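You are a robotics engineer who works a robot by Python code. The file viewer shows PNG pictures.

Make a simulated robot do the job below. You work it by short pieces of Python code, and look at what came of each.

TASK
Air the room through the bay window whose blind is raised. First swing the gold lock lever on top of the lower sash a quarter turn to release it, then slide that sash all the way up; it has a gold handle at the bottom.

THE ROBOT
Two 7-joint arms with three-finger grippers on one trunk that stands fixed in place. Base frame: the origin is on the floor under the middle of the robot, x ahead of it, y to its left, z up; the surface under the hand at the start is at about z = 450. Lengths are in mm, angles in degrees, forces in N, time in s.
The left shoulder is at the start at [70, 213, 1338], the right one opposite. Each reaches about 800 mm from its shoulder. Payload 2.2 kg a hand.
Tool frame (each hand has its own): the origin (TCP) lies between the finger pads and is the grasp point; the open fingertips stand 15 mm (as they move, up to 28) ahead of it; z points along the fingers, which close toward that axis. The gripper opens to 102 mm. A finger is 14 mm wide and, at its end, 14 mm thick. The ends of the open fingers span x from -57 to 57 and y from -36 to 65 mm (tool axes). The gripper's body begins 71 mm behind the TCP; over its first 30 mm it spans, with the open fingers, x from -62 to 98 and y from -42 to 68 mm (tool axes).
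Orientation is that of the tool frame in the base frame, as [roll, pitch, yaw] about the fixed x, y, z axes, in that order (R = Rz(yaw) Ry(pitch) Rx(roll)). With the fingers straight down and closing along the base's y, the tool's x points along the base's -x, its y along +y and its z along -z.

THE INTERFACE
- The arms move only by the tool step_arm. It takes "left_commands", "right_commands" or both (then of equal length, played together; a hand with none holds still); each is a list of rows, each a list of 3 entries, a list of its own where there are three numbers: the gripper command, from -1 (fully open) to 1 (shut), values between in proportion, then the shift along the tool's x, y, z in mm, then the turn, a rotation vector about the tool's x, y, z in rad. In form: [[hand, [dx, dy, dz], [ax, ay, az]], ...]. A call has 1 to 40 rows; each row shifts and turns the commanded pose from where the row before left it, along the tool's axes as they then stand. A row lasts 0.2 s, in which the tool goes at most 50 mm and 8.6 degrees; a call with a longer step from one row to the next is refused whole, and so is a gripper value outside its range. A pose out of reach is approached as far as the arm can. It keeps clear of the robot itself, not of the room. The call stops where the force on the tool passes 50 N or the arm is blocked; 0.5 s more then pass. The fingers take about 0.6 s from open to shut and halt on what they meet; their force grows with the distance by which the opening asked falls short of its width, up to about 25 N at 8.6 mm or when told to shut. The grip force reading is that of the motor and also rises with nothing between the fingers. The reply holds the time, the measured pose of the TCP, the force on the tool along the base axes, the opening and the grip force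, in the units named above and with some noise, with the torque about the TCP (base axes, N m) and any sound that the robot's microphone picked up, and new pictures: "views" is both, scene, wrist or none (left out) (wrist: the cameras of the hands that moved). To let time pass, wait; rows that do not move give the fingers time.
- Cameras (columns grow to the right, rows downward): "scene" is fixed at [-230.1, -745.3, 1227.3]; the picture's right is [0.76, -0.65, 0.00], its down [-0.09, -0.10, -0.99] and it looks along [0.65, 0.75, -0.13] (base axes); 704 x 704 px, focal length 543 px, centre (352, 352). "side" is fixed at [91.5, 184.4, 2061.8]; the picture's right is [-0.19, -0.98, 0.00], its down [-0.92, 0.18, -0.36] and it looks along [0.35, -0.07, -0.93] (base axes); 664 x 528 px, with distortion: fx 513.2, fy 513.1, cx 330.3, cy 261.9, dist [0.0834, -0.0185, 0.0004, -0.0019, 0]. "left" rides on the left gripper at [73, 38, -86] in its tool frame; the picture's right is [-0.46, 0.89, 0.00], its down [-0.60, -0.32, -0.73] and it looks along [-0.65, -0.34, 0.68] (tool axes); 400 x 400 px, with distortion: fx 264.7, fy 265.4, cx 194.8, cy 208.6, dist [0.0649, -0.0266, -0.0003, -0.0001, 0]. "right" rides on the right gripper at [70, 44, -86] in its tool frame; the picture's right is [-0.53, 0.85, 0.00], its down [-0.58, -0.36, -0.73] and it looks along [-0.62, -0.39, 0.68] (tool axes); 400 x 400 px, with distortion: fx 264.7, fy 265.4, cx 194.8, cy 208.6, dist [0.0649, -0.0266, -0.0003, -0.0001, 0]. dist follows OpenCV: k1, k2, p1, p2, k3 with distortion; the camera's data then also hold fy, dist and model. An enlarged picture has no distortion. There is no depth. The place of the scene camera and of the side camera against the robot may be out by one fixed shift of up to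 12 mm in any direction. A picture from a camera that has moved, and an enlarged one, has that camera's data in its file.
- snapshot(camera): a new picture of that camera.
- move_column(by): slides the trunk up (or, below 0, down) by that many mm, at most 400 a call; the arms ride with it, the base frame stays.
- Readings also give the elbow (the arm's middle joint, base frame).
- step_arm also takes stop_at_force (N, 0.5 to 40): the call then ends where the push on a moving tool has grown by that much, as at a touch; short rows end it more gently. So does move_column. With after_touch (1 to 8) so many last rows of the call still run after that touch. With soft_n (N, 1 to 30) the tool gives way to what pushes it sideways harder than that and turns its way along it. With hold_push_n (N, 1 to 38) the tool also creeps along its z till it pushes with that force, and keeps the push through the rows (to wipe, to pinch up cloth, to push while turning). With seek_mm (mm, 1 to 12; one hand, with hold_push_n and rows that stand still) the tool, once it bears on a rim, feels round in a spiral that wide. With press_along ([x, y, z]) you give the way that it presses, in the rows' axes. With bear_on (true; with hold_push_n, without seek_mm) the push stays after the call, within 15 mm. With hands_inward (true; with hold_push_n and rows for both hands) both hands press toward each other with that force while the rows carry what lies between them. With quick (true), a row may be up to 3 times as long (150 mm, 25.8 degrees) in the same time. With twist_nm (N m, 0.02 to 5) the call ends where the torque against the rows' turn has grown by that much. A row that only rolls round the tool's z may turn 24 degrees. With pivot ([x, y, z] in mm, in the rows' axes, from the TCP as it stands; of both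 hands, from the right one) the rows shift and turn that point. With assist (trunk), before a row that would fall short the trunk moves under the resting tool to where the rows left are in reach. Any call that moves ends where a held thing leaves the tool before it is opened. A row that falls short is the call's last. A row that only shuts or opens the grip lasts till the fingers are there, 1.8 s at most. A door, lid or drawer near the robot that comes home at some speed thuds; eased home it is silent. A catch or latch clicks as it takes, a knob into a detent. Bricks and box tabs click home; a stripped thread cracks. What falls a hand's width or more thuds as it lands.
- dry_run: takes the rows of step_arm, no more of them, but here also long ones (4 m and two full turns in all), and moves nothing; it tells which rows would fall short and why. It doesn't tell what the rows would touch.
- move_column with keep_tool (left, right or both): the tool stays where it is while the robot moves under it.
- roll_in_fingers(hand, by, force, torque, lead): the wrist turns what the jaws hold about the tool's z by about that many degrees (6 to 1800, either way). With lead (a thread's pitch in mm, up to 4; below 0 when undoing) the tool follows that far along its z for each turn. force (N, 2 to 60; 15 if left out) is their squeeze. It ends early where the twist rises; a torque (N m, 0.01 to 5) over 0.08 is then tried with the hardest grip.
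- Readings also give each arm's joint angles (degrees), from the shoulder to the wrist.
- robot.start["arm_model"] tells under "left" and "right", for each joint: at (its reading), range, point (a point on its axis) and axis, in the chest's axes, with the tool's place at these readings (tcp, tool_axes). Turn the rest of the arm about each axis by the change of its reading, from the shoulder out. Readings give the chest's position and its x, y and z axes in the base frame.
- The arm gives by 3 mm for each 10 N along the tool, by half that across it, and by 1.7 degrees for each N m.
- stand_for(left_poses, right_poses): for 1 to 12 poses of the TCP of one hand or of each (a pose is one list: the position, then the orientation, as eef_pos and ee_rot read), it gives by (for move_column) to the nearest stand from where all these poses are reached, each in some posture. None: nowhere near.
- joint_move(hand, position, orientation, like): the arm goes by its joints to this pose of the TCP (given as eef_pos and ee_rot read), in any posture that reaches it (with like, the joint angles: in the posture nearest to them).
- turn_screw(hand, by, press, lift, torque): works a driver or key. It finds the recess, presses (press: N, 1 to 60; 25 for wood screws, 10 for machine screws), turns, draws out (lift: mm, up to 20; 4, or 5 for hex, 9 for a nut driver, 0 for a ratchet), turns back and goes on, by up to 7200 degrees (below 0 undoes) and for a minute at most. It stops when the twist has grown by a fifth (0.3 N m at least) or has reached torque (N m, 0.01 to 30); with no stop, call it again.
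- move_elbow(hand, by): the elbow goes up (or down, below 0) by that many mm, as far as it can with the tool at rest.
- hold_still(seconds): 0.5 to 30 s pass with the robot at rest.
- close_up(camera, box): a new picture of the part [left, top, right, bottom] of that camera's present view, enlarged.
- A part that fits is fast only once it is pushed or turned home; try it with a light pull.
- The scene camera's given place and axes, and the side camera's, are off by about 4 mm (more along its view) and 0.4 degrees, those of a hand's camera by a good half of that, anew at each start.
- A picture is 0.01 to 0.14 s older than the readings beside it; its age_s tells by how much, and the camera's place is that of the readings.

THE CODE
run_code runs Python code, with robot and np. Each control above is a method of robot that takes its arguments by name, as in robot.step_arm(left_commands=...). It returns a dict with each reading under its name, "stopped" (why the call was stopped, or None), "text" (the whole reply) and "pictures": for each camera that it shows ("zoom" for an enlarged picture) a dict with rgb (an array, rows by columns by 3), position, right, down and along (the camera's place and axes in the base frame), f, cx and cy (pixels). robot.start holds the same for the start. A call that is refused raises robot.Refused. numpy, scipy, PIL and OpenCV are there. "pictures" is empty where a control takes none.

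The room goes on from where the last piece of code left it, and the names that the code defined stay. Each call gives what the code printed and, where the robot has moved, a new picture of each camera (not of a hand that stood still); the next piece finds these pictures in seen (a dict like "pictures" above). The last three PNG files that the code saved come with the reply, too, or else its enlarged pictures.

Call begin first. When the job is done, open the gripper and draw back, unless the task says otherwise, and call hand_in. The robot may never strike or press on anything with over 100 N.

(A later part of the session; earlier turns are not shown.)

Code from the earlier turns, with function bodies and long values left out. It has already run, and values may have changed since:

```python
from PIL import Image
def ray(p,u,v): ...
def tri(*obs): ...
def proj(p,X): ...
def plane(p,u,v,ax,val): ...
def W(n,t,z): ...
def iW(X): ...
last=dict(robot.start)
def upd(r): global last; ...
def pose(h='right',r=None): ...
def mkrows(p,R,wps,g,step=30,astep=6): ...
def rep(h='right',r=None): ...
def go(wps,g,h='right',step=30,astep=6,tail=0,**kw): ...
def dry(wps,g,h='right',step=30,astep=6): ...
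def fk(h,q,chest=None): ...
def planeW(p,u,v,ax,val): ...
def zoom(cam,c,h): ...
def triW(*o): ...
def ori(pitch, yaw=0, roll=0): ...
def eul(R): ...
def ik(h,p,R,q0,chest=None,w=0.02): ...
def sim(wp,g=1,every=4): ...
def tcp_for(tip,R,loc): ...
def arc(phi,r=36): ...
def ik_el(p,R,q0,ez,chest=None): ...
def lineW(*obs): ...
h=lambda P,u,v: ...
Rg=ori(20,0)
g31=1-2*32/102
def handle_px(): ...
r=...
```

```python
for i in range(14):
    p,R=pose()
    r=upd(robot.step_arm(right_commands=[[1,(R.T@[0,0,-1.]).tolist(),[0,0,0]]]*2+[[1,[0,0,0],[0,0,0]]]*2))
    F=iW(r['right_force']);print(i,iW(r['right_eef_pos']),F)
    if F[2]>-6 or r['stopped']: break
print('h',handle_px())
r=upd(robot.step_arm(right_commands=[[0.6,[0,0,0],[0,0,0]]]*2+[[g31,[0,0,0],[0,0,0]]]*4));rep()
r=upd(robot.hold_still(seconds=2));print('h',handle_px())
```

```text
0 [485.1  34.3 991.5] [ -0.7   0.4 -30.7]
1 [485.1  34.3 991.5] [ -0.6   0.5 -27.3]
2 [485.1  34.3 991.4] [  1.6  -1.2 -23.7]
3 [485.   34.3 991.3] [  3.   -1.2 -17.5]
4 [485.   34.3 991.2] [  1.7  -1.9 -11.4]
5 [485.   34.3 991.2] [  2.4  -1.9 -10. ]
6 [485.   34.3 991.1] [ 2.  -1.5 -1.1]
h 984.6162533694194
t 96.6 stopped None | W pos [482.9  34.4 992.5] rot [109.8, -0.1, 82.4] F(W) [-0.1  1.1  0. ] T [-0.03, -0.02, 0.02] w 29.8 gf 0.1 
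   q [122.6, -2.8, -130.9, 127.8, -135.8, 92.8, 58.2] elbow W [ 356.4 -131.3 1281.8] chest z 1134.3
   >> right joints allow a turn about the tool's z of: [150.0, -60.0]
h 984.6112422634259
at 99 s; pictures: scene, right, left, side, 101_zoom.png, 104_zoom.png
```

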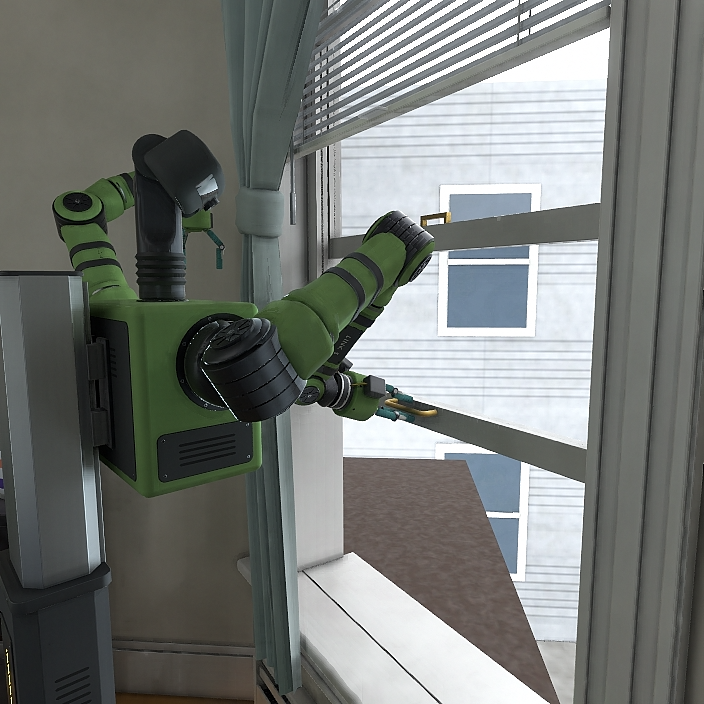

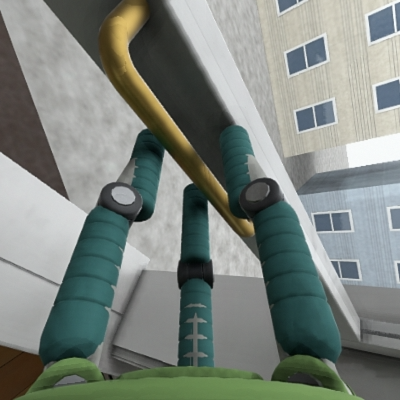

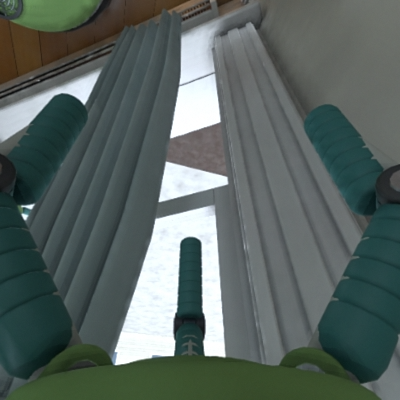

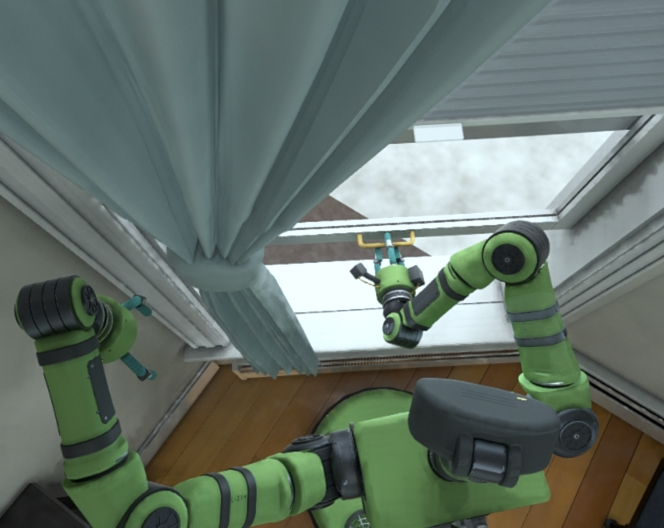

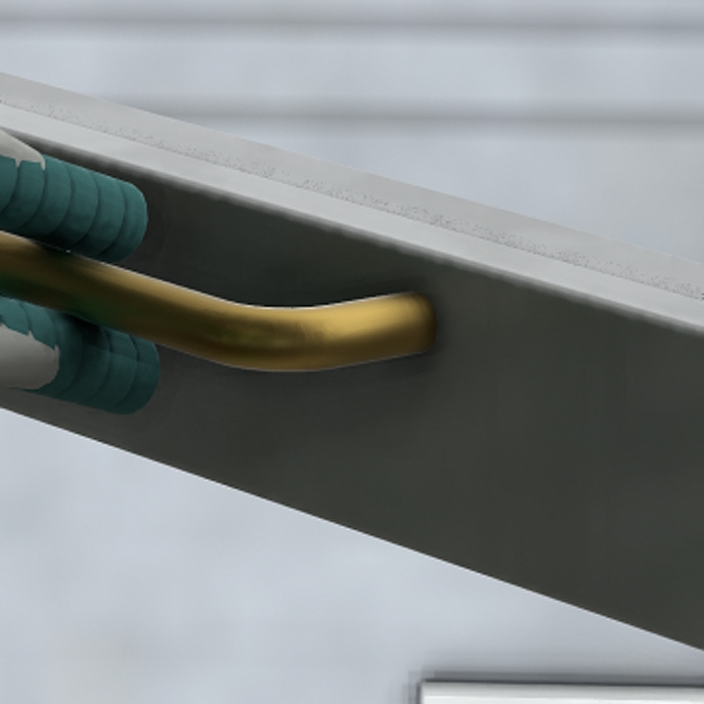

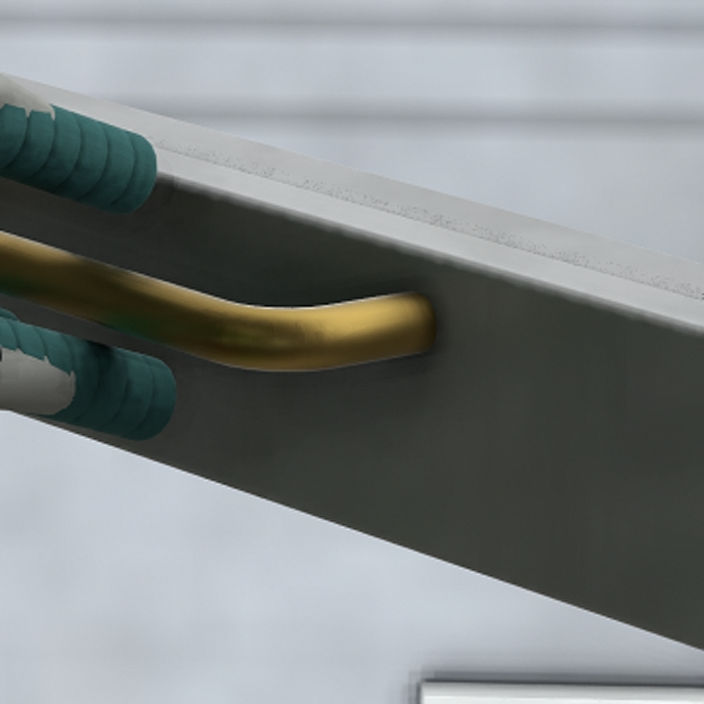

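```python
p,R=pose()
r=go([(p-R@[0,0,55],R)],g31,step=6,stop_at_force=6)
sim([(W(435,40,1200),ori(20,0)),(W(435,30,1330),ori(10,5,-60)),(W(435,20,1330),ori(0,5,-120))],every=3)
```

```text
t 101.3 stopped None | W pos [ 432.7   34.2 1005.1] rot [109.8, 0.0, 82.4] F(W) [0.  0.5 0. ] T [-0.03, 0.01, 0.02] w 29.8 gf 0.0 
   q [123.5, -5.6, -123.9, 134.7, -128.9, 101.1, 62.0] elbow W [ 341.8 -111.9 1286.4] chest z 1134.3
   >> right joints allow a turn about the tool's z of: [120.0, -60.0]
29 every row is in reach
0 [ 127.3   -2.8 -120.   135.4 -125.8  100.1   58.3] 0.0 [ 433.    35.  1032.9] el [ 338.6 -130.6 1304.6] wr [ 232.2   34.7 1105.4]
3 [ 137.1    5.9 -109.7  133.9 -116.5   96.3   44.6] 0.0 [ 434.    37.5 1116.5] el [ 310.6 -178.7 1349.5] wr [ 233.3   37.3 1189.2]
6 [ 144.3   12.5 -101.7  127.  -108.    93.9   29.2] 0.0 [ 435.   40. 1200.] el [ 282.3 -216.3 1374.9] wr [ 234.4   39.9 1273.1]
9 [ 149.    13.9 -101.8  125.3 -107.    92.4    9. ] 0.0 [ 435.    37.3 1235.5] el [ 262.7 -226.5 1388. ] wr [ 230.7   36.4 1297.3]
12 [ 153.2   15.9 -101.9  123.5 -106.9   90.1  -11.7] 0.0 [ 435.    34.5 1270.9] el [ 244.6 -239.6 1397.3] wr [ 227.8   29.5 1322.2]
15 [ 156.8   18.5 -102.1  121.5 -106.9   86.8  -33. ] 0.0 [ 435.    31.8 1306.4] el [ 228.8 -254.9 1403. ] wr [ 226.    19.6 1348.4]
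18 [ 159.5   19.9 -103.   120.3 -107.2   84.2  -52.1] 0.0 [ 435.    29.1 1330. ] el [ 216.7 -264.2 1406.6] wr [ 224.9   12.3 1364. ]
21 [ 161.6   19.  -105.6  122.  -109.1   83.7  -65.3] 0.0 [ 435.    26.4 1330. ] el [ 207.7 -261.1 1411. ] wr [ 223.3   12.5 1353.9]
24 [ 163.8   18.5 -108.3  124.2 -111.5   82.6  -78.3] 0.0 [ 435.    23.6 1330. ] el [ 198.3 -259.9 1414.7] wr [ 222.4    9.7 1343.3]
27 [ 166.    18.3 -111.3  126.6 -114.4   80.9  -91.3] 0.0 [ 435.    20.9 1330. ] el [ 188.5 -260.7 1417.9] wr [ 222.2    3.9 1333.2]
28 [ 166.8   18.3 -112.3  127.5 -115.4   80.1  -95.6] 0.0 [ 435.   20. 1330.] el [ 185.2 -261.4 1418.8] wr [ 222.3    1.4 1330. ]
at 101 s; pictures: scene, right, side
```

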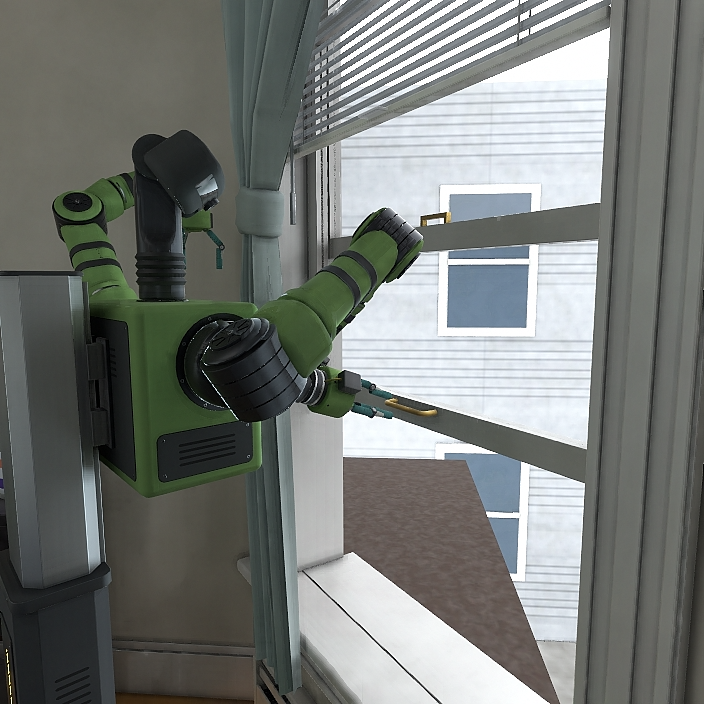

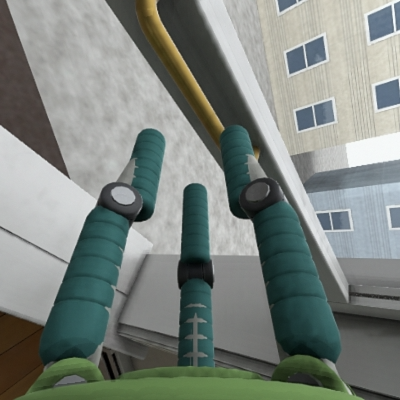

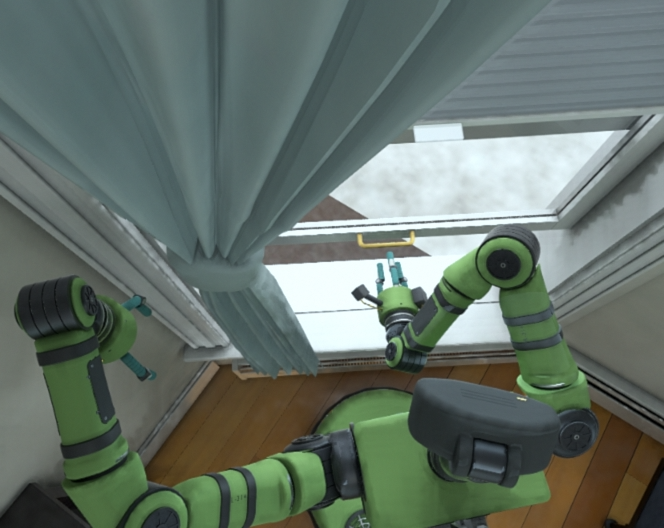

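```python
r=go([(W(435,40,1200),ori(20,0)),(W(435,30,1330),ori(10,5,-60)),(W(435,20,1330),ori(0,5,-120))],-1,step=25,astep=5,tail=2,views='wrist')
U=robot.close_up(camera='right',box=[0,0,400,400])['pictures']['zoom']
for z in (1500,1830,2200): print(z,proj(r['pictures']['right'],W(530,34,z)))
U2=robot.close_up(camera='right',box=[100,200,300,400])['pictures']['zoom']
Image.fromarray(U2['rgb']).resize((800,800),Image.LANCZOS).save('a.png')
```

```text
t 108.7 stopped None | W pos [ 434.2   17.6 1328.2] rot [-90.3, 60.0, -93.0] F(W) [ 0.4 -0.1 -0.5] T [-0.02, 0.02, 0.02] w 99.6 gf 0.0 
   q [153.0, 22.3, -99.5, 127.8, -120.8, 93.1, -102.4] elbow W [ 242.2 -273.1 1389.6] chest z 1134.8
   >> right joints allow a turn about the tool's z of: [290.0, -70.0]
1500 [206.4 240. ]
1830 [208.  336.5]
2200 [208.8 378.5]
at 109 s; pictures: scene, right, side, a.png
```

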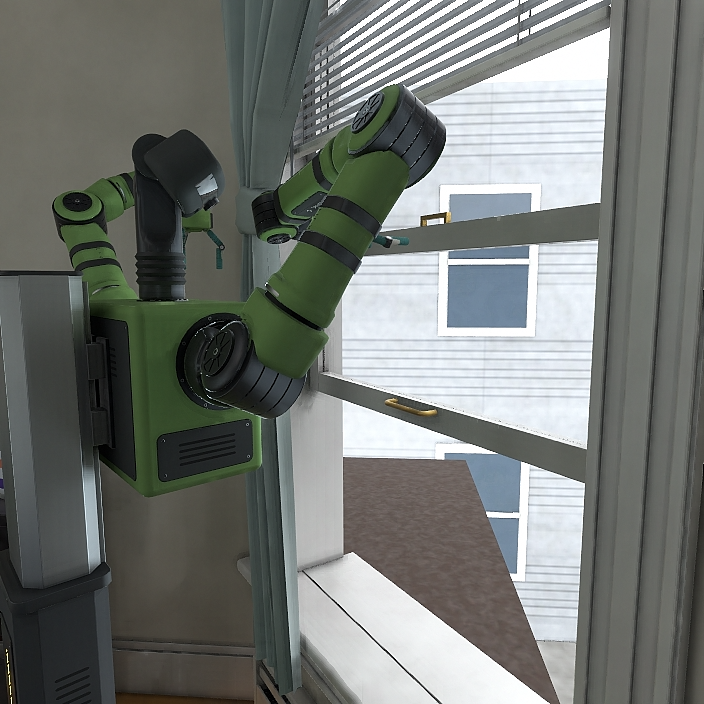

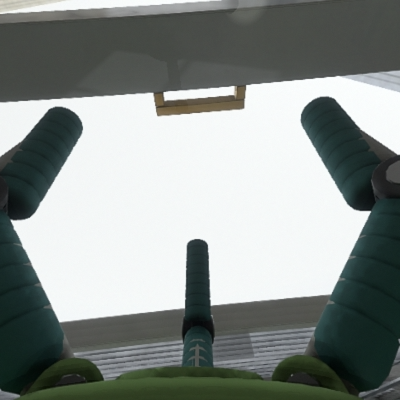

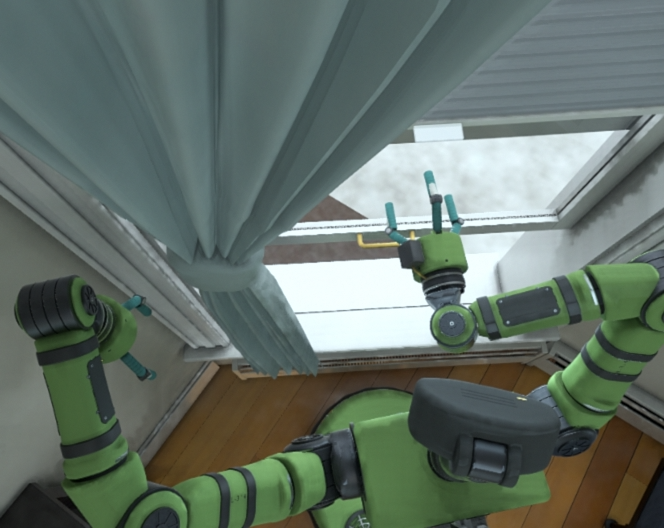

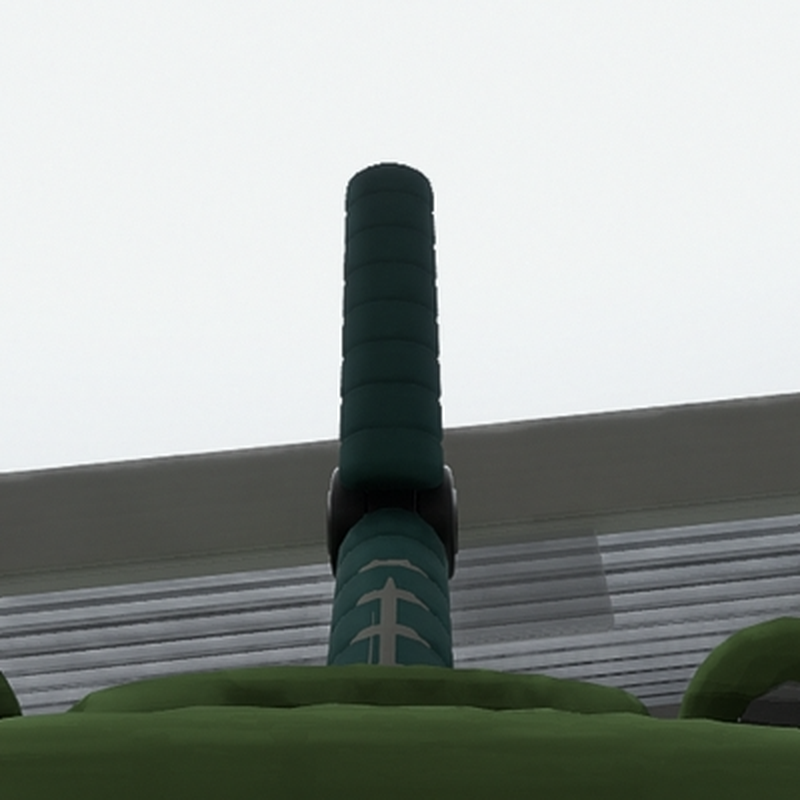

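```python
Ru=ori(-40,5,-122);Pu=W(478,20,1310)
print('cam',iW(Pu+Ru@[70,44,-86]),'tips',[iW(Pu+Ru@[x,y,22]) for x,y in [(0,65),(57,-36),(-57,-36)]])
sim([(W(455,20,1320),ori(-20,5,-121)),(Pu,Ru)],every=2)
```

```text
cam [ 465.3   19.1 1191.4] tips [array([ 512. ,   78.3, 1297.8]), array([ 518.8,  -37.4, 1301.7]), array([ 451.6,   17.4, 1375.8])]
8 every row is in reach
0 [ 152.2   21.3 -102.6  130.4 -127.7   94.9  -98.7] 0.0 [ 439.4   18.2 1326.2] el [ 249.7 -266.9 1389.5] wr [ 227.4   -0.1 1308. ]
2 [ 150.5   18.3 -109.6  133.2 -141.6   99.8  -92.3] 0.0 [ 449.8   19.4 1322.1] el [ 260.2 -250.9 1386.5] wr [ 244.3    1.6 1266.9]
4 [ 148.1   14.5 -117.9  133.5 -155.2  105.9  -86.7] 0.0 [ 460.8   20.  1317.5] el [ 272.9 -230.5 1381.1] wr [ 268.     3.3 1227.3]
6 [ 148.5    7.4 -129.3  131.1 -164.   111.3  -77.5] 0.0 [ 472.3   20.  1312.5] el [ 272.7 -196.6 1382.7] wr [ 298.     4.9 1190.1]
7 [ 150.4    1.  -136.8  128.8 -164.   113.6  -69.1] 0.0 [ 478.   20. 1310.] el [ 262.4 -166.4 1387.1] wr [ 315.     5.8 1172.8]
at 109 s; pictures: scene, side
```

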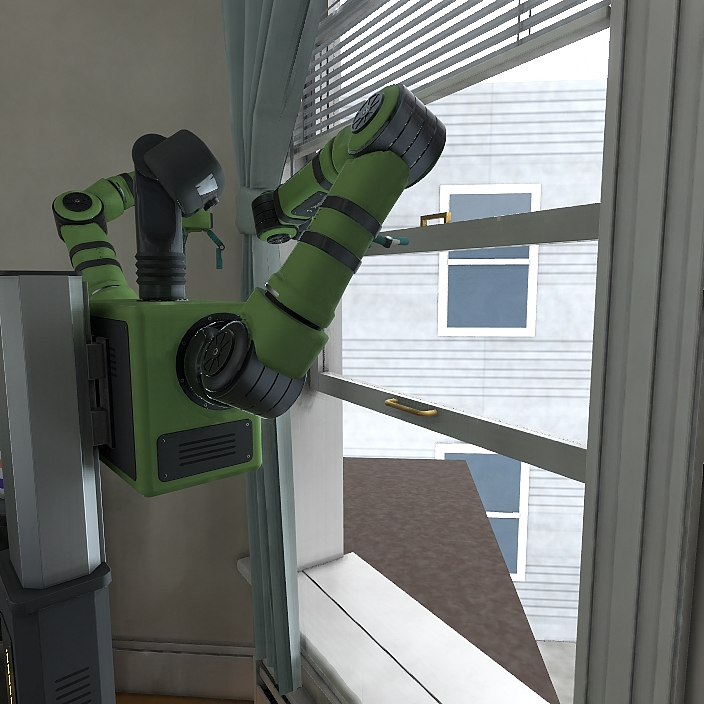

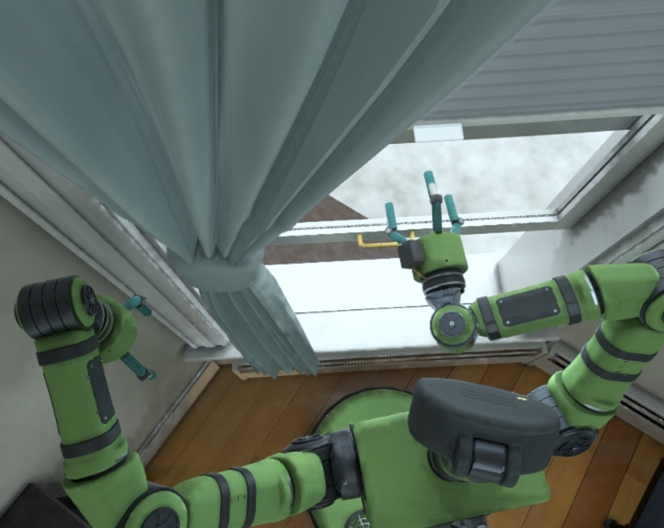

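```python
Pu=W(474,20,1310)
r=go([(W(455,20,1320),ori(-20,5,-121)),(Pu,Ru)],-1,step=6,astep=3,tail=2,stop_at_force=4,views='wrist')
PU=r['pictures']['right']
for z in (1500,1830,2200): print(z,proj(PU,W(528,34,z)))
U2=robot.close_up(camera='right',box=[20,60,380,300])['pictures']['zoom']
Image.fromarray(U2['rgb']).resize((U2['rgb'].shape[1]*2,U2['rgb'].shape[0]*2),Image.LANCZOS).save('a.png')
```

```text
t 112.1 stopped None | W pos [ 474.6   21.2 1312.1] rot [-31.8, 41.0, -46.6] F(W) [-0.1 -0.7  0.2] T [-0.01, 0.0, -0.01] w 99.6 gf 0.1 
   q [150.8, 1.4, -135.7, 128.9, -163.4, 113.5, -69.6] elbow W [ 259.4 -168.7 1387.5] chest z 1132.5
   >> right joints allow a turn about the tool's z of: [240.0, -120.0]
1500 [204.3 164.3]
1830 [201.2 194.6]
2200 [200.1 205. ]
at 112 s; pictures: scene, right, side, a.png
```

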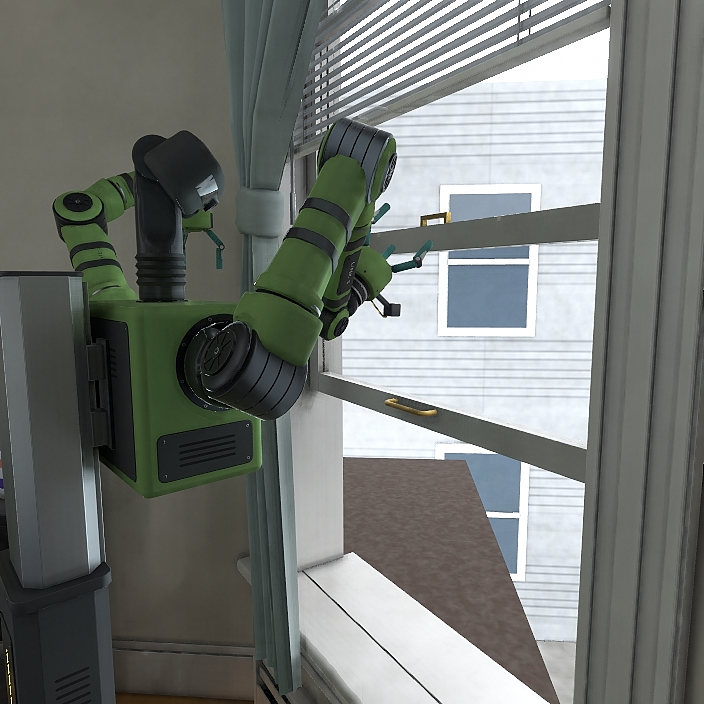

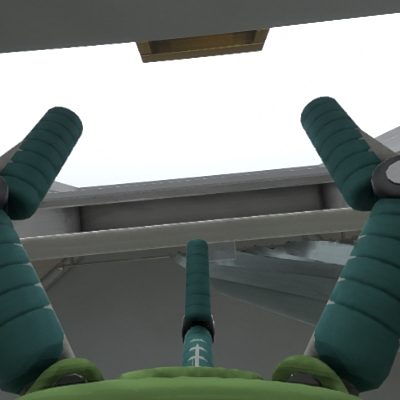

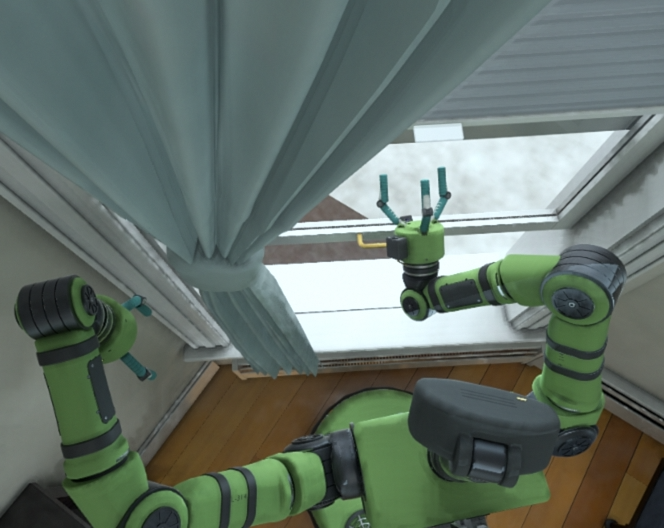

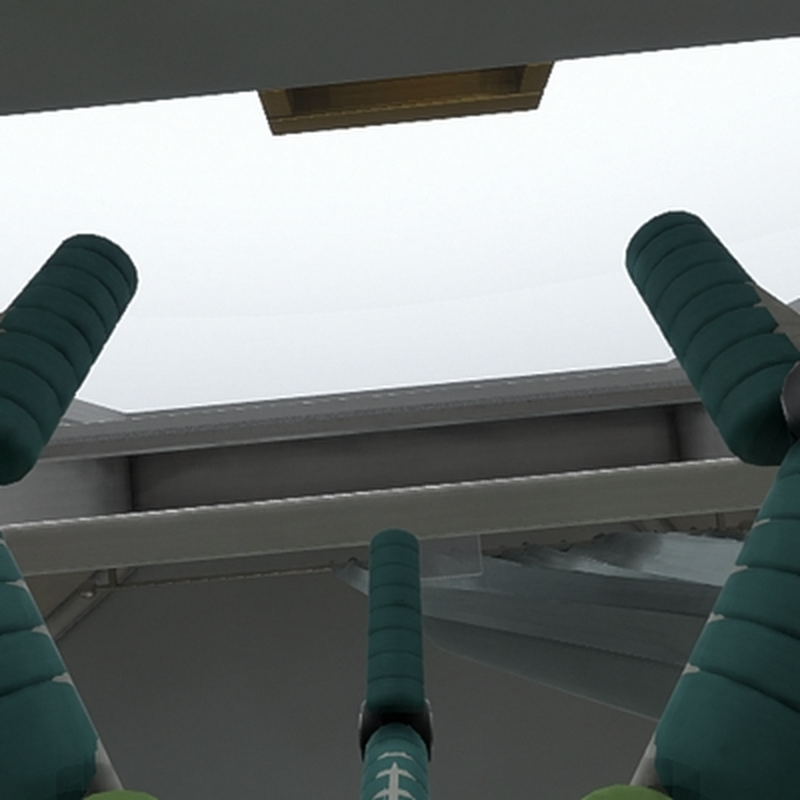

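```python
r=go([(W(455,20,1320),ori(-20,5,-121)),(W(435,20,1330),ori(0,5,-120))],-1,step=10,astep=5)
r=go([(W(435,30,1330),ori(10,5,-60)),(W(435,40,1200),ori(20,0))],g31,step=25,astep=5)
G2=W(485,34,991.5)
r=go([(G2-Rg@[0,0,55],Rg)],g31,step=20,tail=2)
r=go([(G2-Rg@[0,0,25],Rg)],g31,step=5,tail=2,stop_at_force=4)
print('h',handle_px())
```

```text
t 114.5 stopped None | W pos [ 435.1   19.4 1329.2] rot [-89.6, 59.8, -92.2] F(W) [ 0.7 -0.8  1.5] T [0.03, -0.03, -0.02] w 99.6 gf 0.0 
   q [155.3, 22.0, -101.9, 127.8, -120.3, 90.7, -101.4] elbow W [ 232.7 -271.9 1393.7] chest z 1132.3
   >> right joints allow a turn about the tool's z of: [290.0, -70.0]
t 120.3 stopped None | W pos [ 434.    40.5 1199. ] rot [110.1, -0.1, 82.0] F(W) [ 0.1 -0.3 -0.4] T [0.0, 0.0, -0.01] w 29.7 gf 0.0 
   q [138.8, 13.4, -97.2, 127.0, -110.4, 99.7, 27.4] elbow W [ 302.6 -217.3 1356.3] chest z 1132.8
   >> right joints allow a turn about the tool's z of: [150.0, -200.0]
t 123.0 stopped None | W pos [ 434.    34.5 1010.9] rot [110.0, 0.1, 82.4] F(W) [ 0.8  0.  -0.8] T [-0.02, -0.01, 0.02] w 29.7 gf 0.0 
   q [122.0, -2.8, -121.8, 135.2, -130.0, 103.2, 58.8] elbow W [ 350.  -128.2 1279.3] chest z 1134.4
   >> right joints allow a turn about the tool's z of: [120.0, -80.0]
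t 124.7 stopped None | W pos [ 461.9   32.2 1000.6] rot [110.0, 0.1, 82.4] F(W) [-0.9  0.4  0.1] T [0.0, -0.03, 0.0] w 29.7 gf 0.0 
   q [121.5, -1.5, -126.4, 131.6, -134.2, 98.3, 57.2] elbow W [ 357.2 -137.9 1276.4] chest z 1134.8
   >> right joints allow a turn about the tool's z of: [130.0, -70.0]
h 984.6154003159797
at 125 s; pictures: scene, right, side, 122_zoom.png
```

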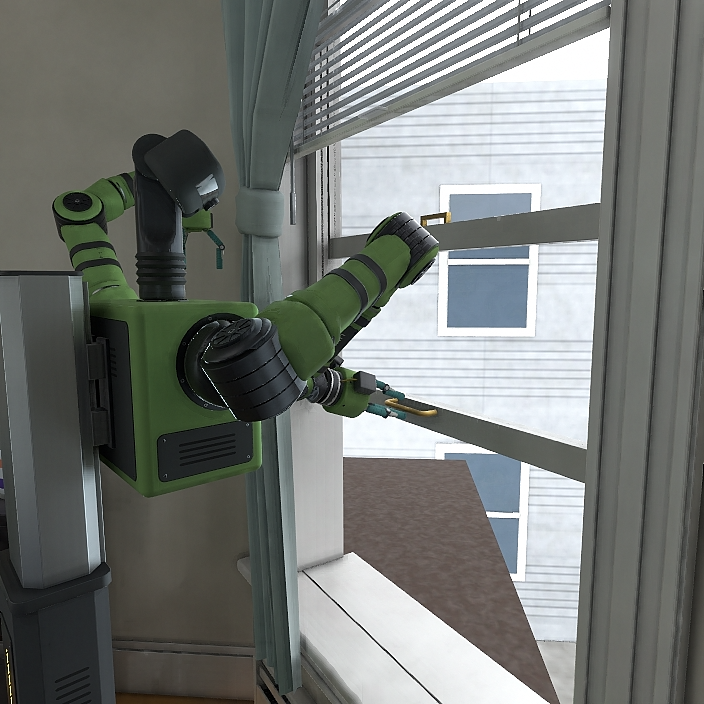

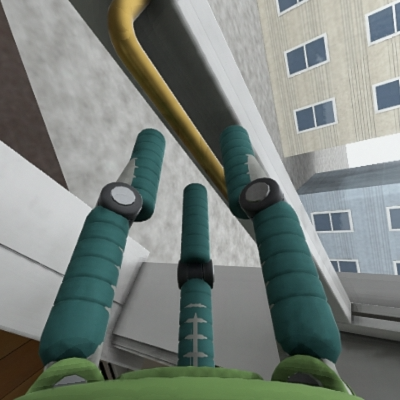

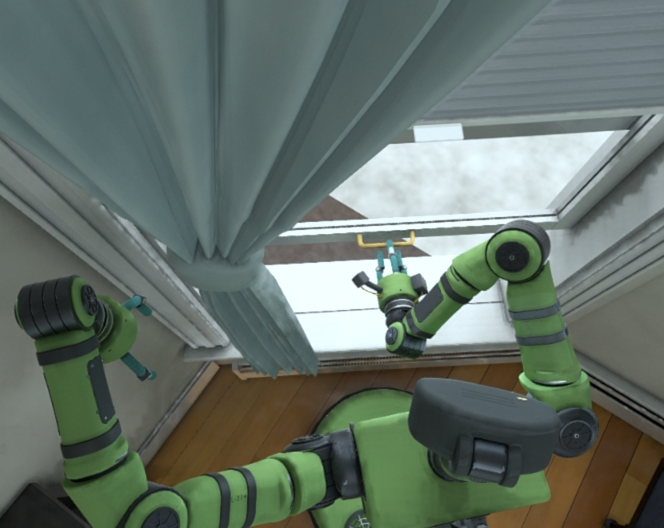

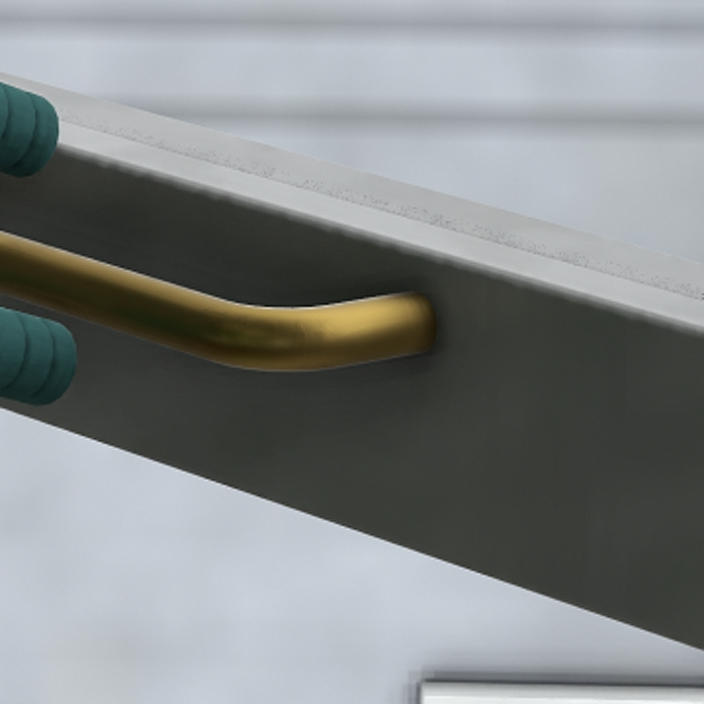

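```python
r=go([(G2-Rg@[0,0,1],Rg)],g31,step=3,tail=2,stop_at_force=4)
assert r['stopped'] is None
r=upd(robot.step_arm(right_commands=[[0.6,[0,0,0],[0,0,0]]]*2+[[1,[0,0,0],[0,0,0]]]*5));rep()
z0=last['right_eef_pos'][2]
for i in range(20):
    p,R=pose();d=1.5 if last['right_force'][2]>-28 else 0.7
    r=upd(robot.step_arm(right_commands=[[1,(R.T@[0,0,d]).tolist(),[0,0,0]]]*2+[[1,[0,0,0],[0,0,0]]]*2))
    F=iW(r['right_force']);print(i,iW(r['right_eef_pos']),F,r['right_width'],r['stopped'])
    if F[2]<-41 or r['stopped'] or r['right_eef_pos'][2]>z0+8: break
print('h',handle_px())
if last['right_eef_pos'][2]<z0+8:
    for i in range(20):
        p,R=pose();d=2 if last['right_force'][2]<-20 else 0.8
        r=upd(robot.step_arm(right_commands=[[1,(R.T@[0,0,-d]).tolist(),[0,0,0]]]*2+[[1,[0,0,0],[0,0,0]]]*2))
        F=iW(r['right_force']);print(i,iW(r['right_eef_pos']),F)
        if F[2]>-6 or r['stopped']: break
```

```text
t 126.9 stopped None | W pos [482.8  34.  993.2] rot [110.1, 0.1, 82.0] F(W) [ 0.2 -0.3 -0.6] T [-0.03, -0.02, 0.02] w 29.7 gf 0.0 
   q [120.1, -0.8, -128.9, 127.5, -136.8, 95.2, 55.5] elbow W [ 363.  -140.9 1271.6] chest z 1134.8
   >> right joints allow a turn about the tool's z of: [150.0, -70.0]
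t 128.9 stopped None | W pos [484.7  35.5 990.7] rot [110.3, 0.1, 82.3] F(W) [-1.9  0.7  0.1] T [-0.09, 0.1, 0.02] w 14.9 gf 24.8 
   q [120.0, -0.8, -129.0, 127.5, -137.1, 95.0, 55.6] elbow W [ 361.9 -139.2 1266.8] chest z 1133.1
   >> right joints allow a turn about the tool's z of: [150.0, -70.0]
0 [484.7  35.5 990.8] [-0.5  2.5 -5.4] 14.9 None
1 [484.7  35.5 990.9] [ -3.3  -0.  -13.1] 14.9 None
2 [484.8  35.5 991. ] [ -3.9   1.7 -21.1] 14.9 None
3 [484.8  35.5 991.2] [ -3.1   1.7 -26.5] 14.9 None
4 [484.9  35.5 991.2] [ -3.5   3.3 -30.7] 14.9 None
5 [484.1  35.9 992.6] [ -3.9   4.7 -34.9] 14.9 None
6 [484.1  35.9 992.7] [ -3.9   1.7 -36.2] 14.9 None
7 [484.1  35.9 992.7] [ -2.7   3.8 -40. ] 14.9 None
8 [484.1  35.9 992.7] [ -3.6   4.5 -41.5] 14.9 None
h 984.6137643485042
0 [484.1  35.9 992.7] [ -3.    3.7 -33. ]
1 [484.1  35.9 992.6] [ -4.2   4.1 -29. ]
2 [484.   35.9 992.4] [ -4.9   3.1 -19.1]
3 [484.   35.9 992.4] [ -2.8   1.4 -16.7]
4 [483.9  35.9 992.2] [ -4.4  -0.6 -11.2]
5 [483.9  35.9 992.2] [-4.4  0.8 -9.2]
6 [483.9  35.9 992.1] [-3.   2.4 -5.8]
at 143 s; pictures: scene, right, side, 135_zoom.png
```

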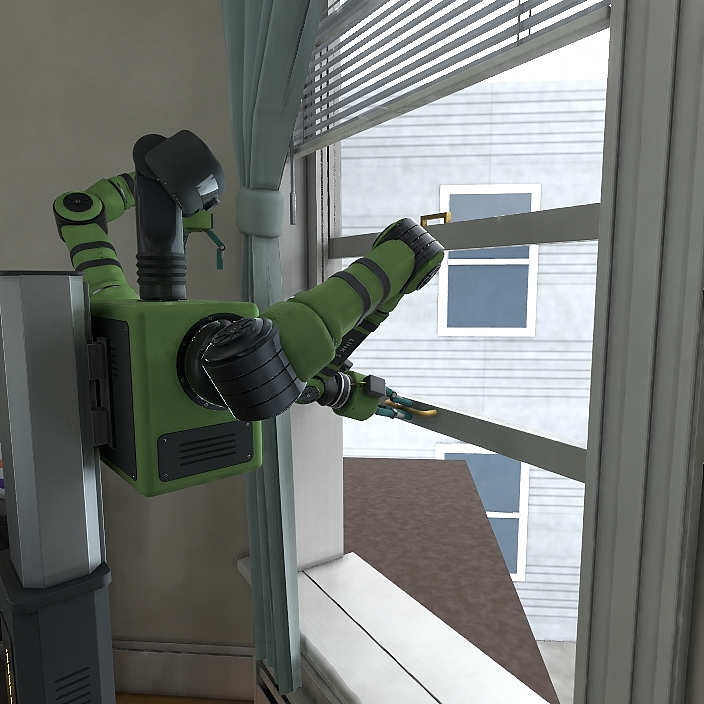

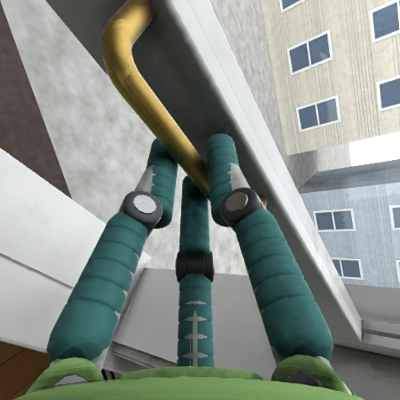

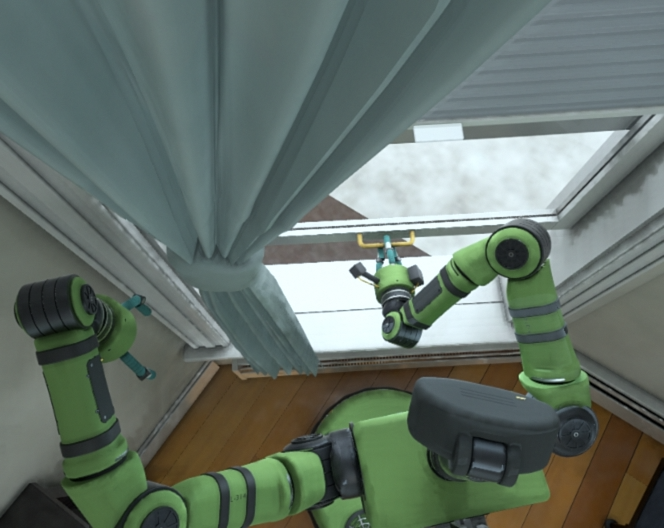

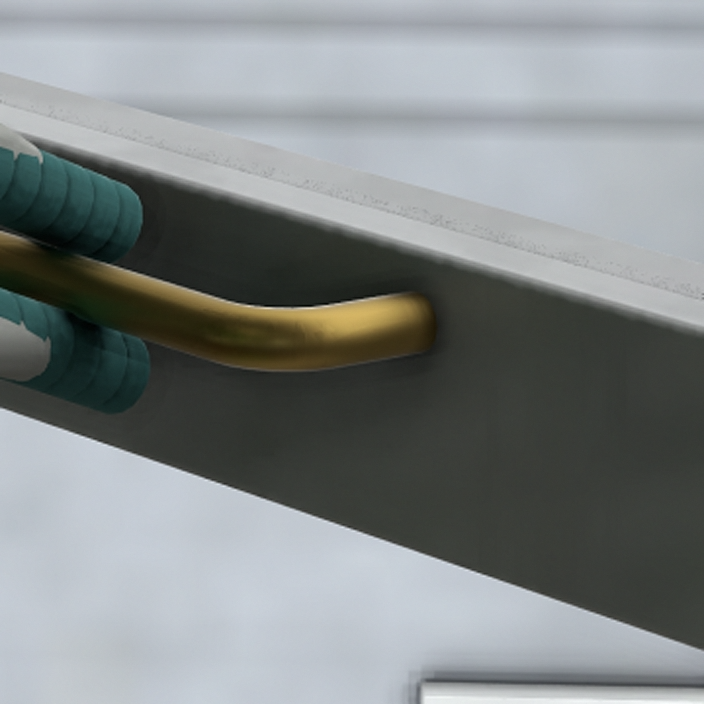

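```python
r=upd(robot.step_arm(right_commands=[[0.6,[0,0,0],[0,0,0]]]*2+[[g31,[0,0,0],[0,0,0]]]*4));rep()
p,R=pose()
r=go([(p-R@[0,0,55],R)],g31,step=6,stop_at_force=6)
wp=[(W(425,40,1150),ori(25,0)),(W(370,40,1250),ori(35,0))]
txt=dry(wp,-1);print(txt)
if 'every row is in reach' in txt: r=go(wp,-1,step=20,tail=2)
r=upd(robot.hold_still(seconds=5));rep();print('h',handle_px())
```

```text
t 145.8 stopped None | W pos [484.   35.4 992.1] rot [110.4, -0.1, 82.3] F(W) [-0.4 -1.  -0.7] T [0.0, 0.0, -0.02] w 30.4 gf 0.1 
   q [119.8, -0.4, -128.6, 127.5, -137.1, 94.9, 55.0] elbow W [ 364.9 -143.7 1268.8] chest z 1133.2
   >> right joints allow a turn about the tool's z of: [150.0, -70.0]
t 148.4 stopped None | W pos [ 431.8   34.5 1012.8] rot [109.8, -0.2, 82.3] F(W) [ 0.4  0.6 -1.2] T [0.04, 0.01, 0.01] w 30.4 gf 0.0 
   q [122.6, -3.8, -122.0, 135.0, -129.2, 102.9, 60.1] elbow W [ 349.9 -123.4 1283.5] chest z 1134.7
   >> right joints allow a turn about the tool's z of: [120.0, -70.0]
every row is in reach
t 151.5 stopped None | W pos [ 371.2   40.5 1248.7] rot [125.0, 0.1, 82.2] F(W) [-0.2 -0.5  0.2] T [0.02, 0.0, -0.02] w 99.6 gf 0.1 
   q [146.9, 14.8, -85.9, 116.8, -84.6, 99.4, 16.8] elbow W [ 265.8 -229.3 1389.9] chest z 1135.0
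   >> right joints allow a turn about the tool's z of: [160.0, -180.0]
t 156.5 stopped None | W pos [ 371.7   40.7 1248.4] rot [125.0, 0.0, 82.2] F(W) [ 0.7 -0.3  0.2] T [0.0, 0.03, 0.04] w 99.6 gf 0.0 
   q [146.9, 14.8, -85.9, 116.9, -84.7, 99.4, 16.9] elbow W [ 267.6 -230.  1384.9] chest z 1135.0
h 984.6166055197016
at 157 s; pictures: scene, right, side, 149_zoom.png
```

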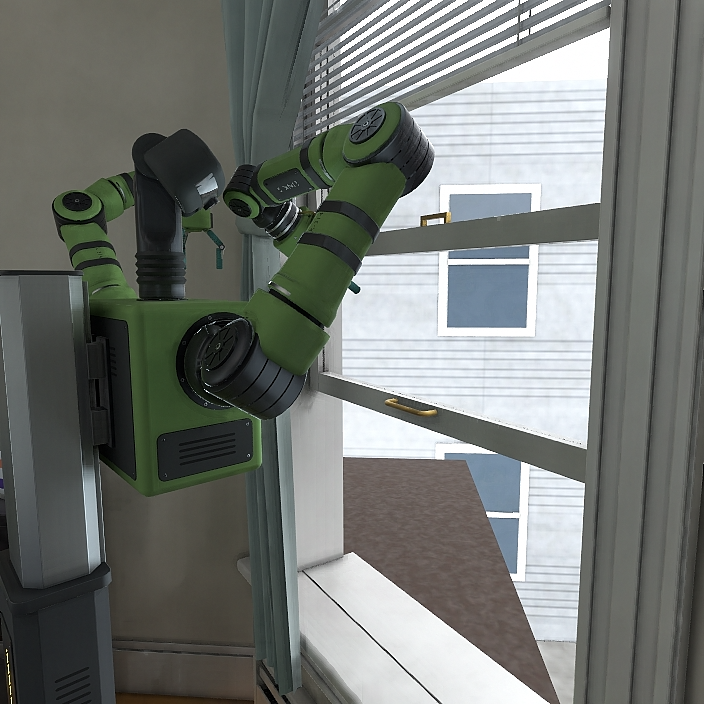

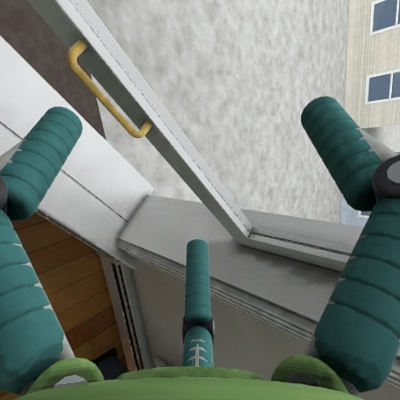

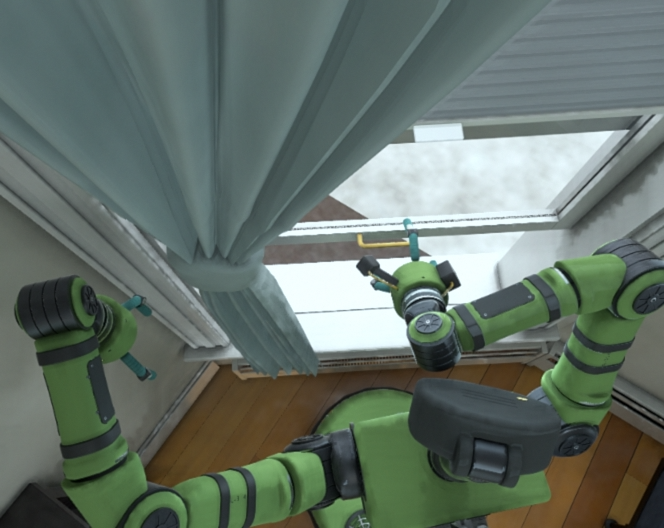

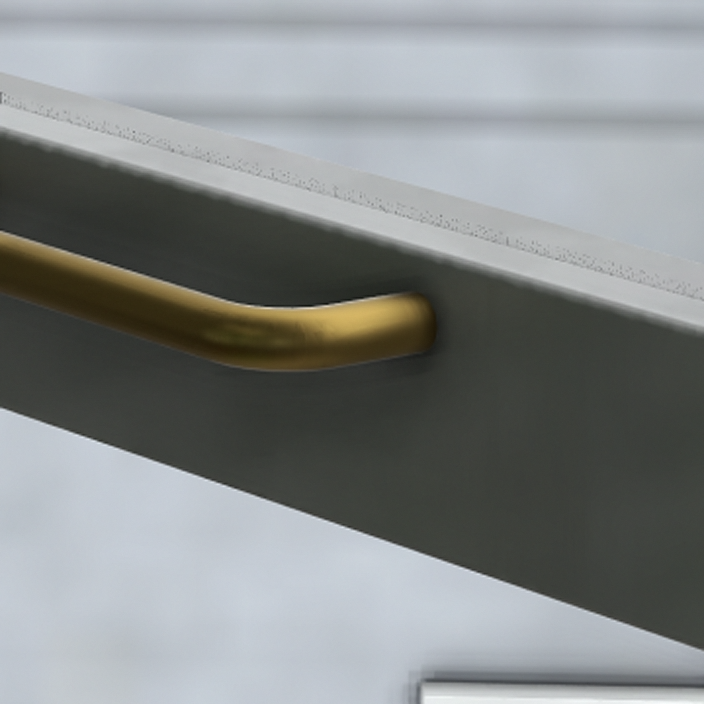

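Request:
hand_in()

```text
Handed in.
```

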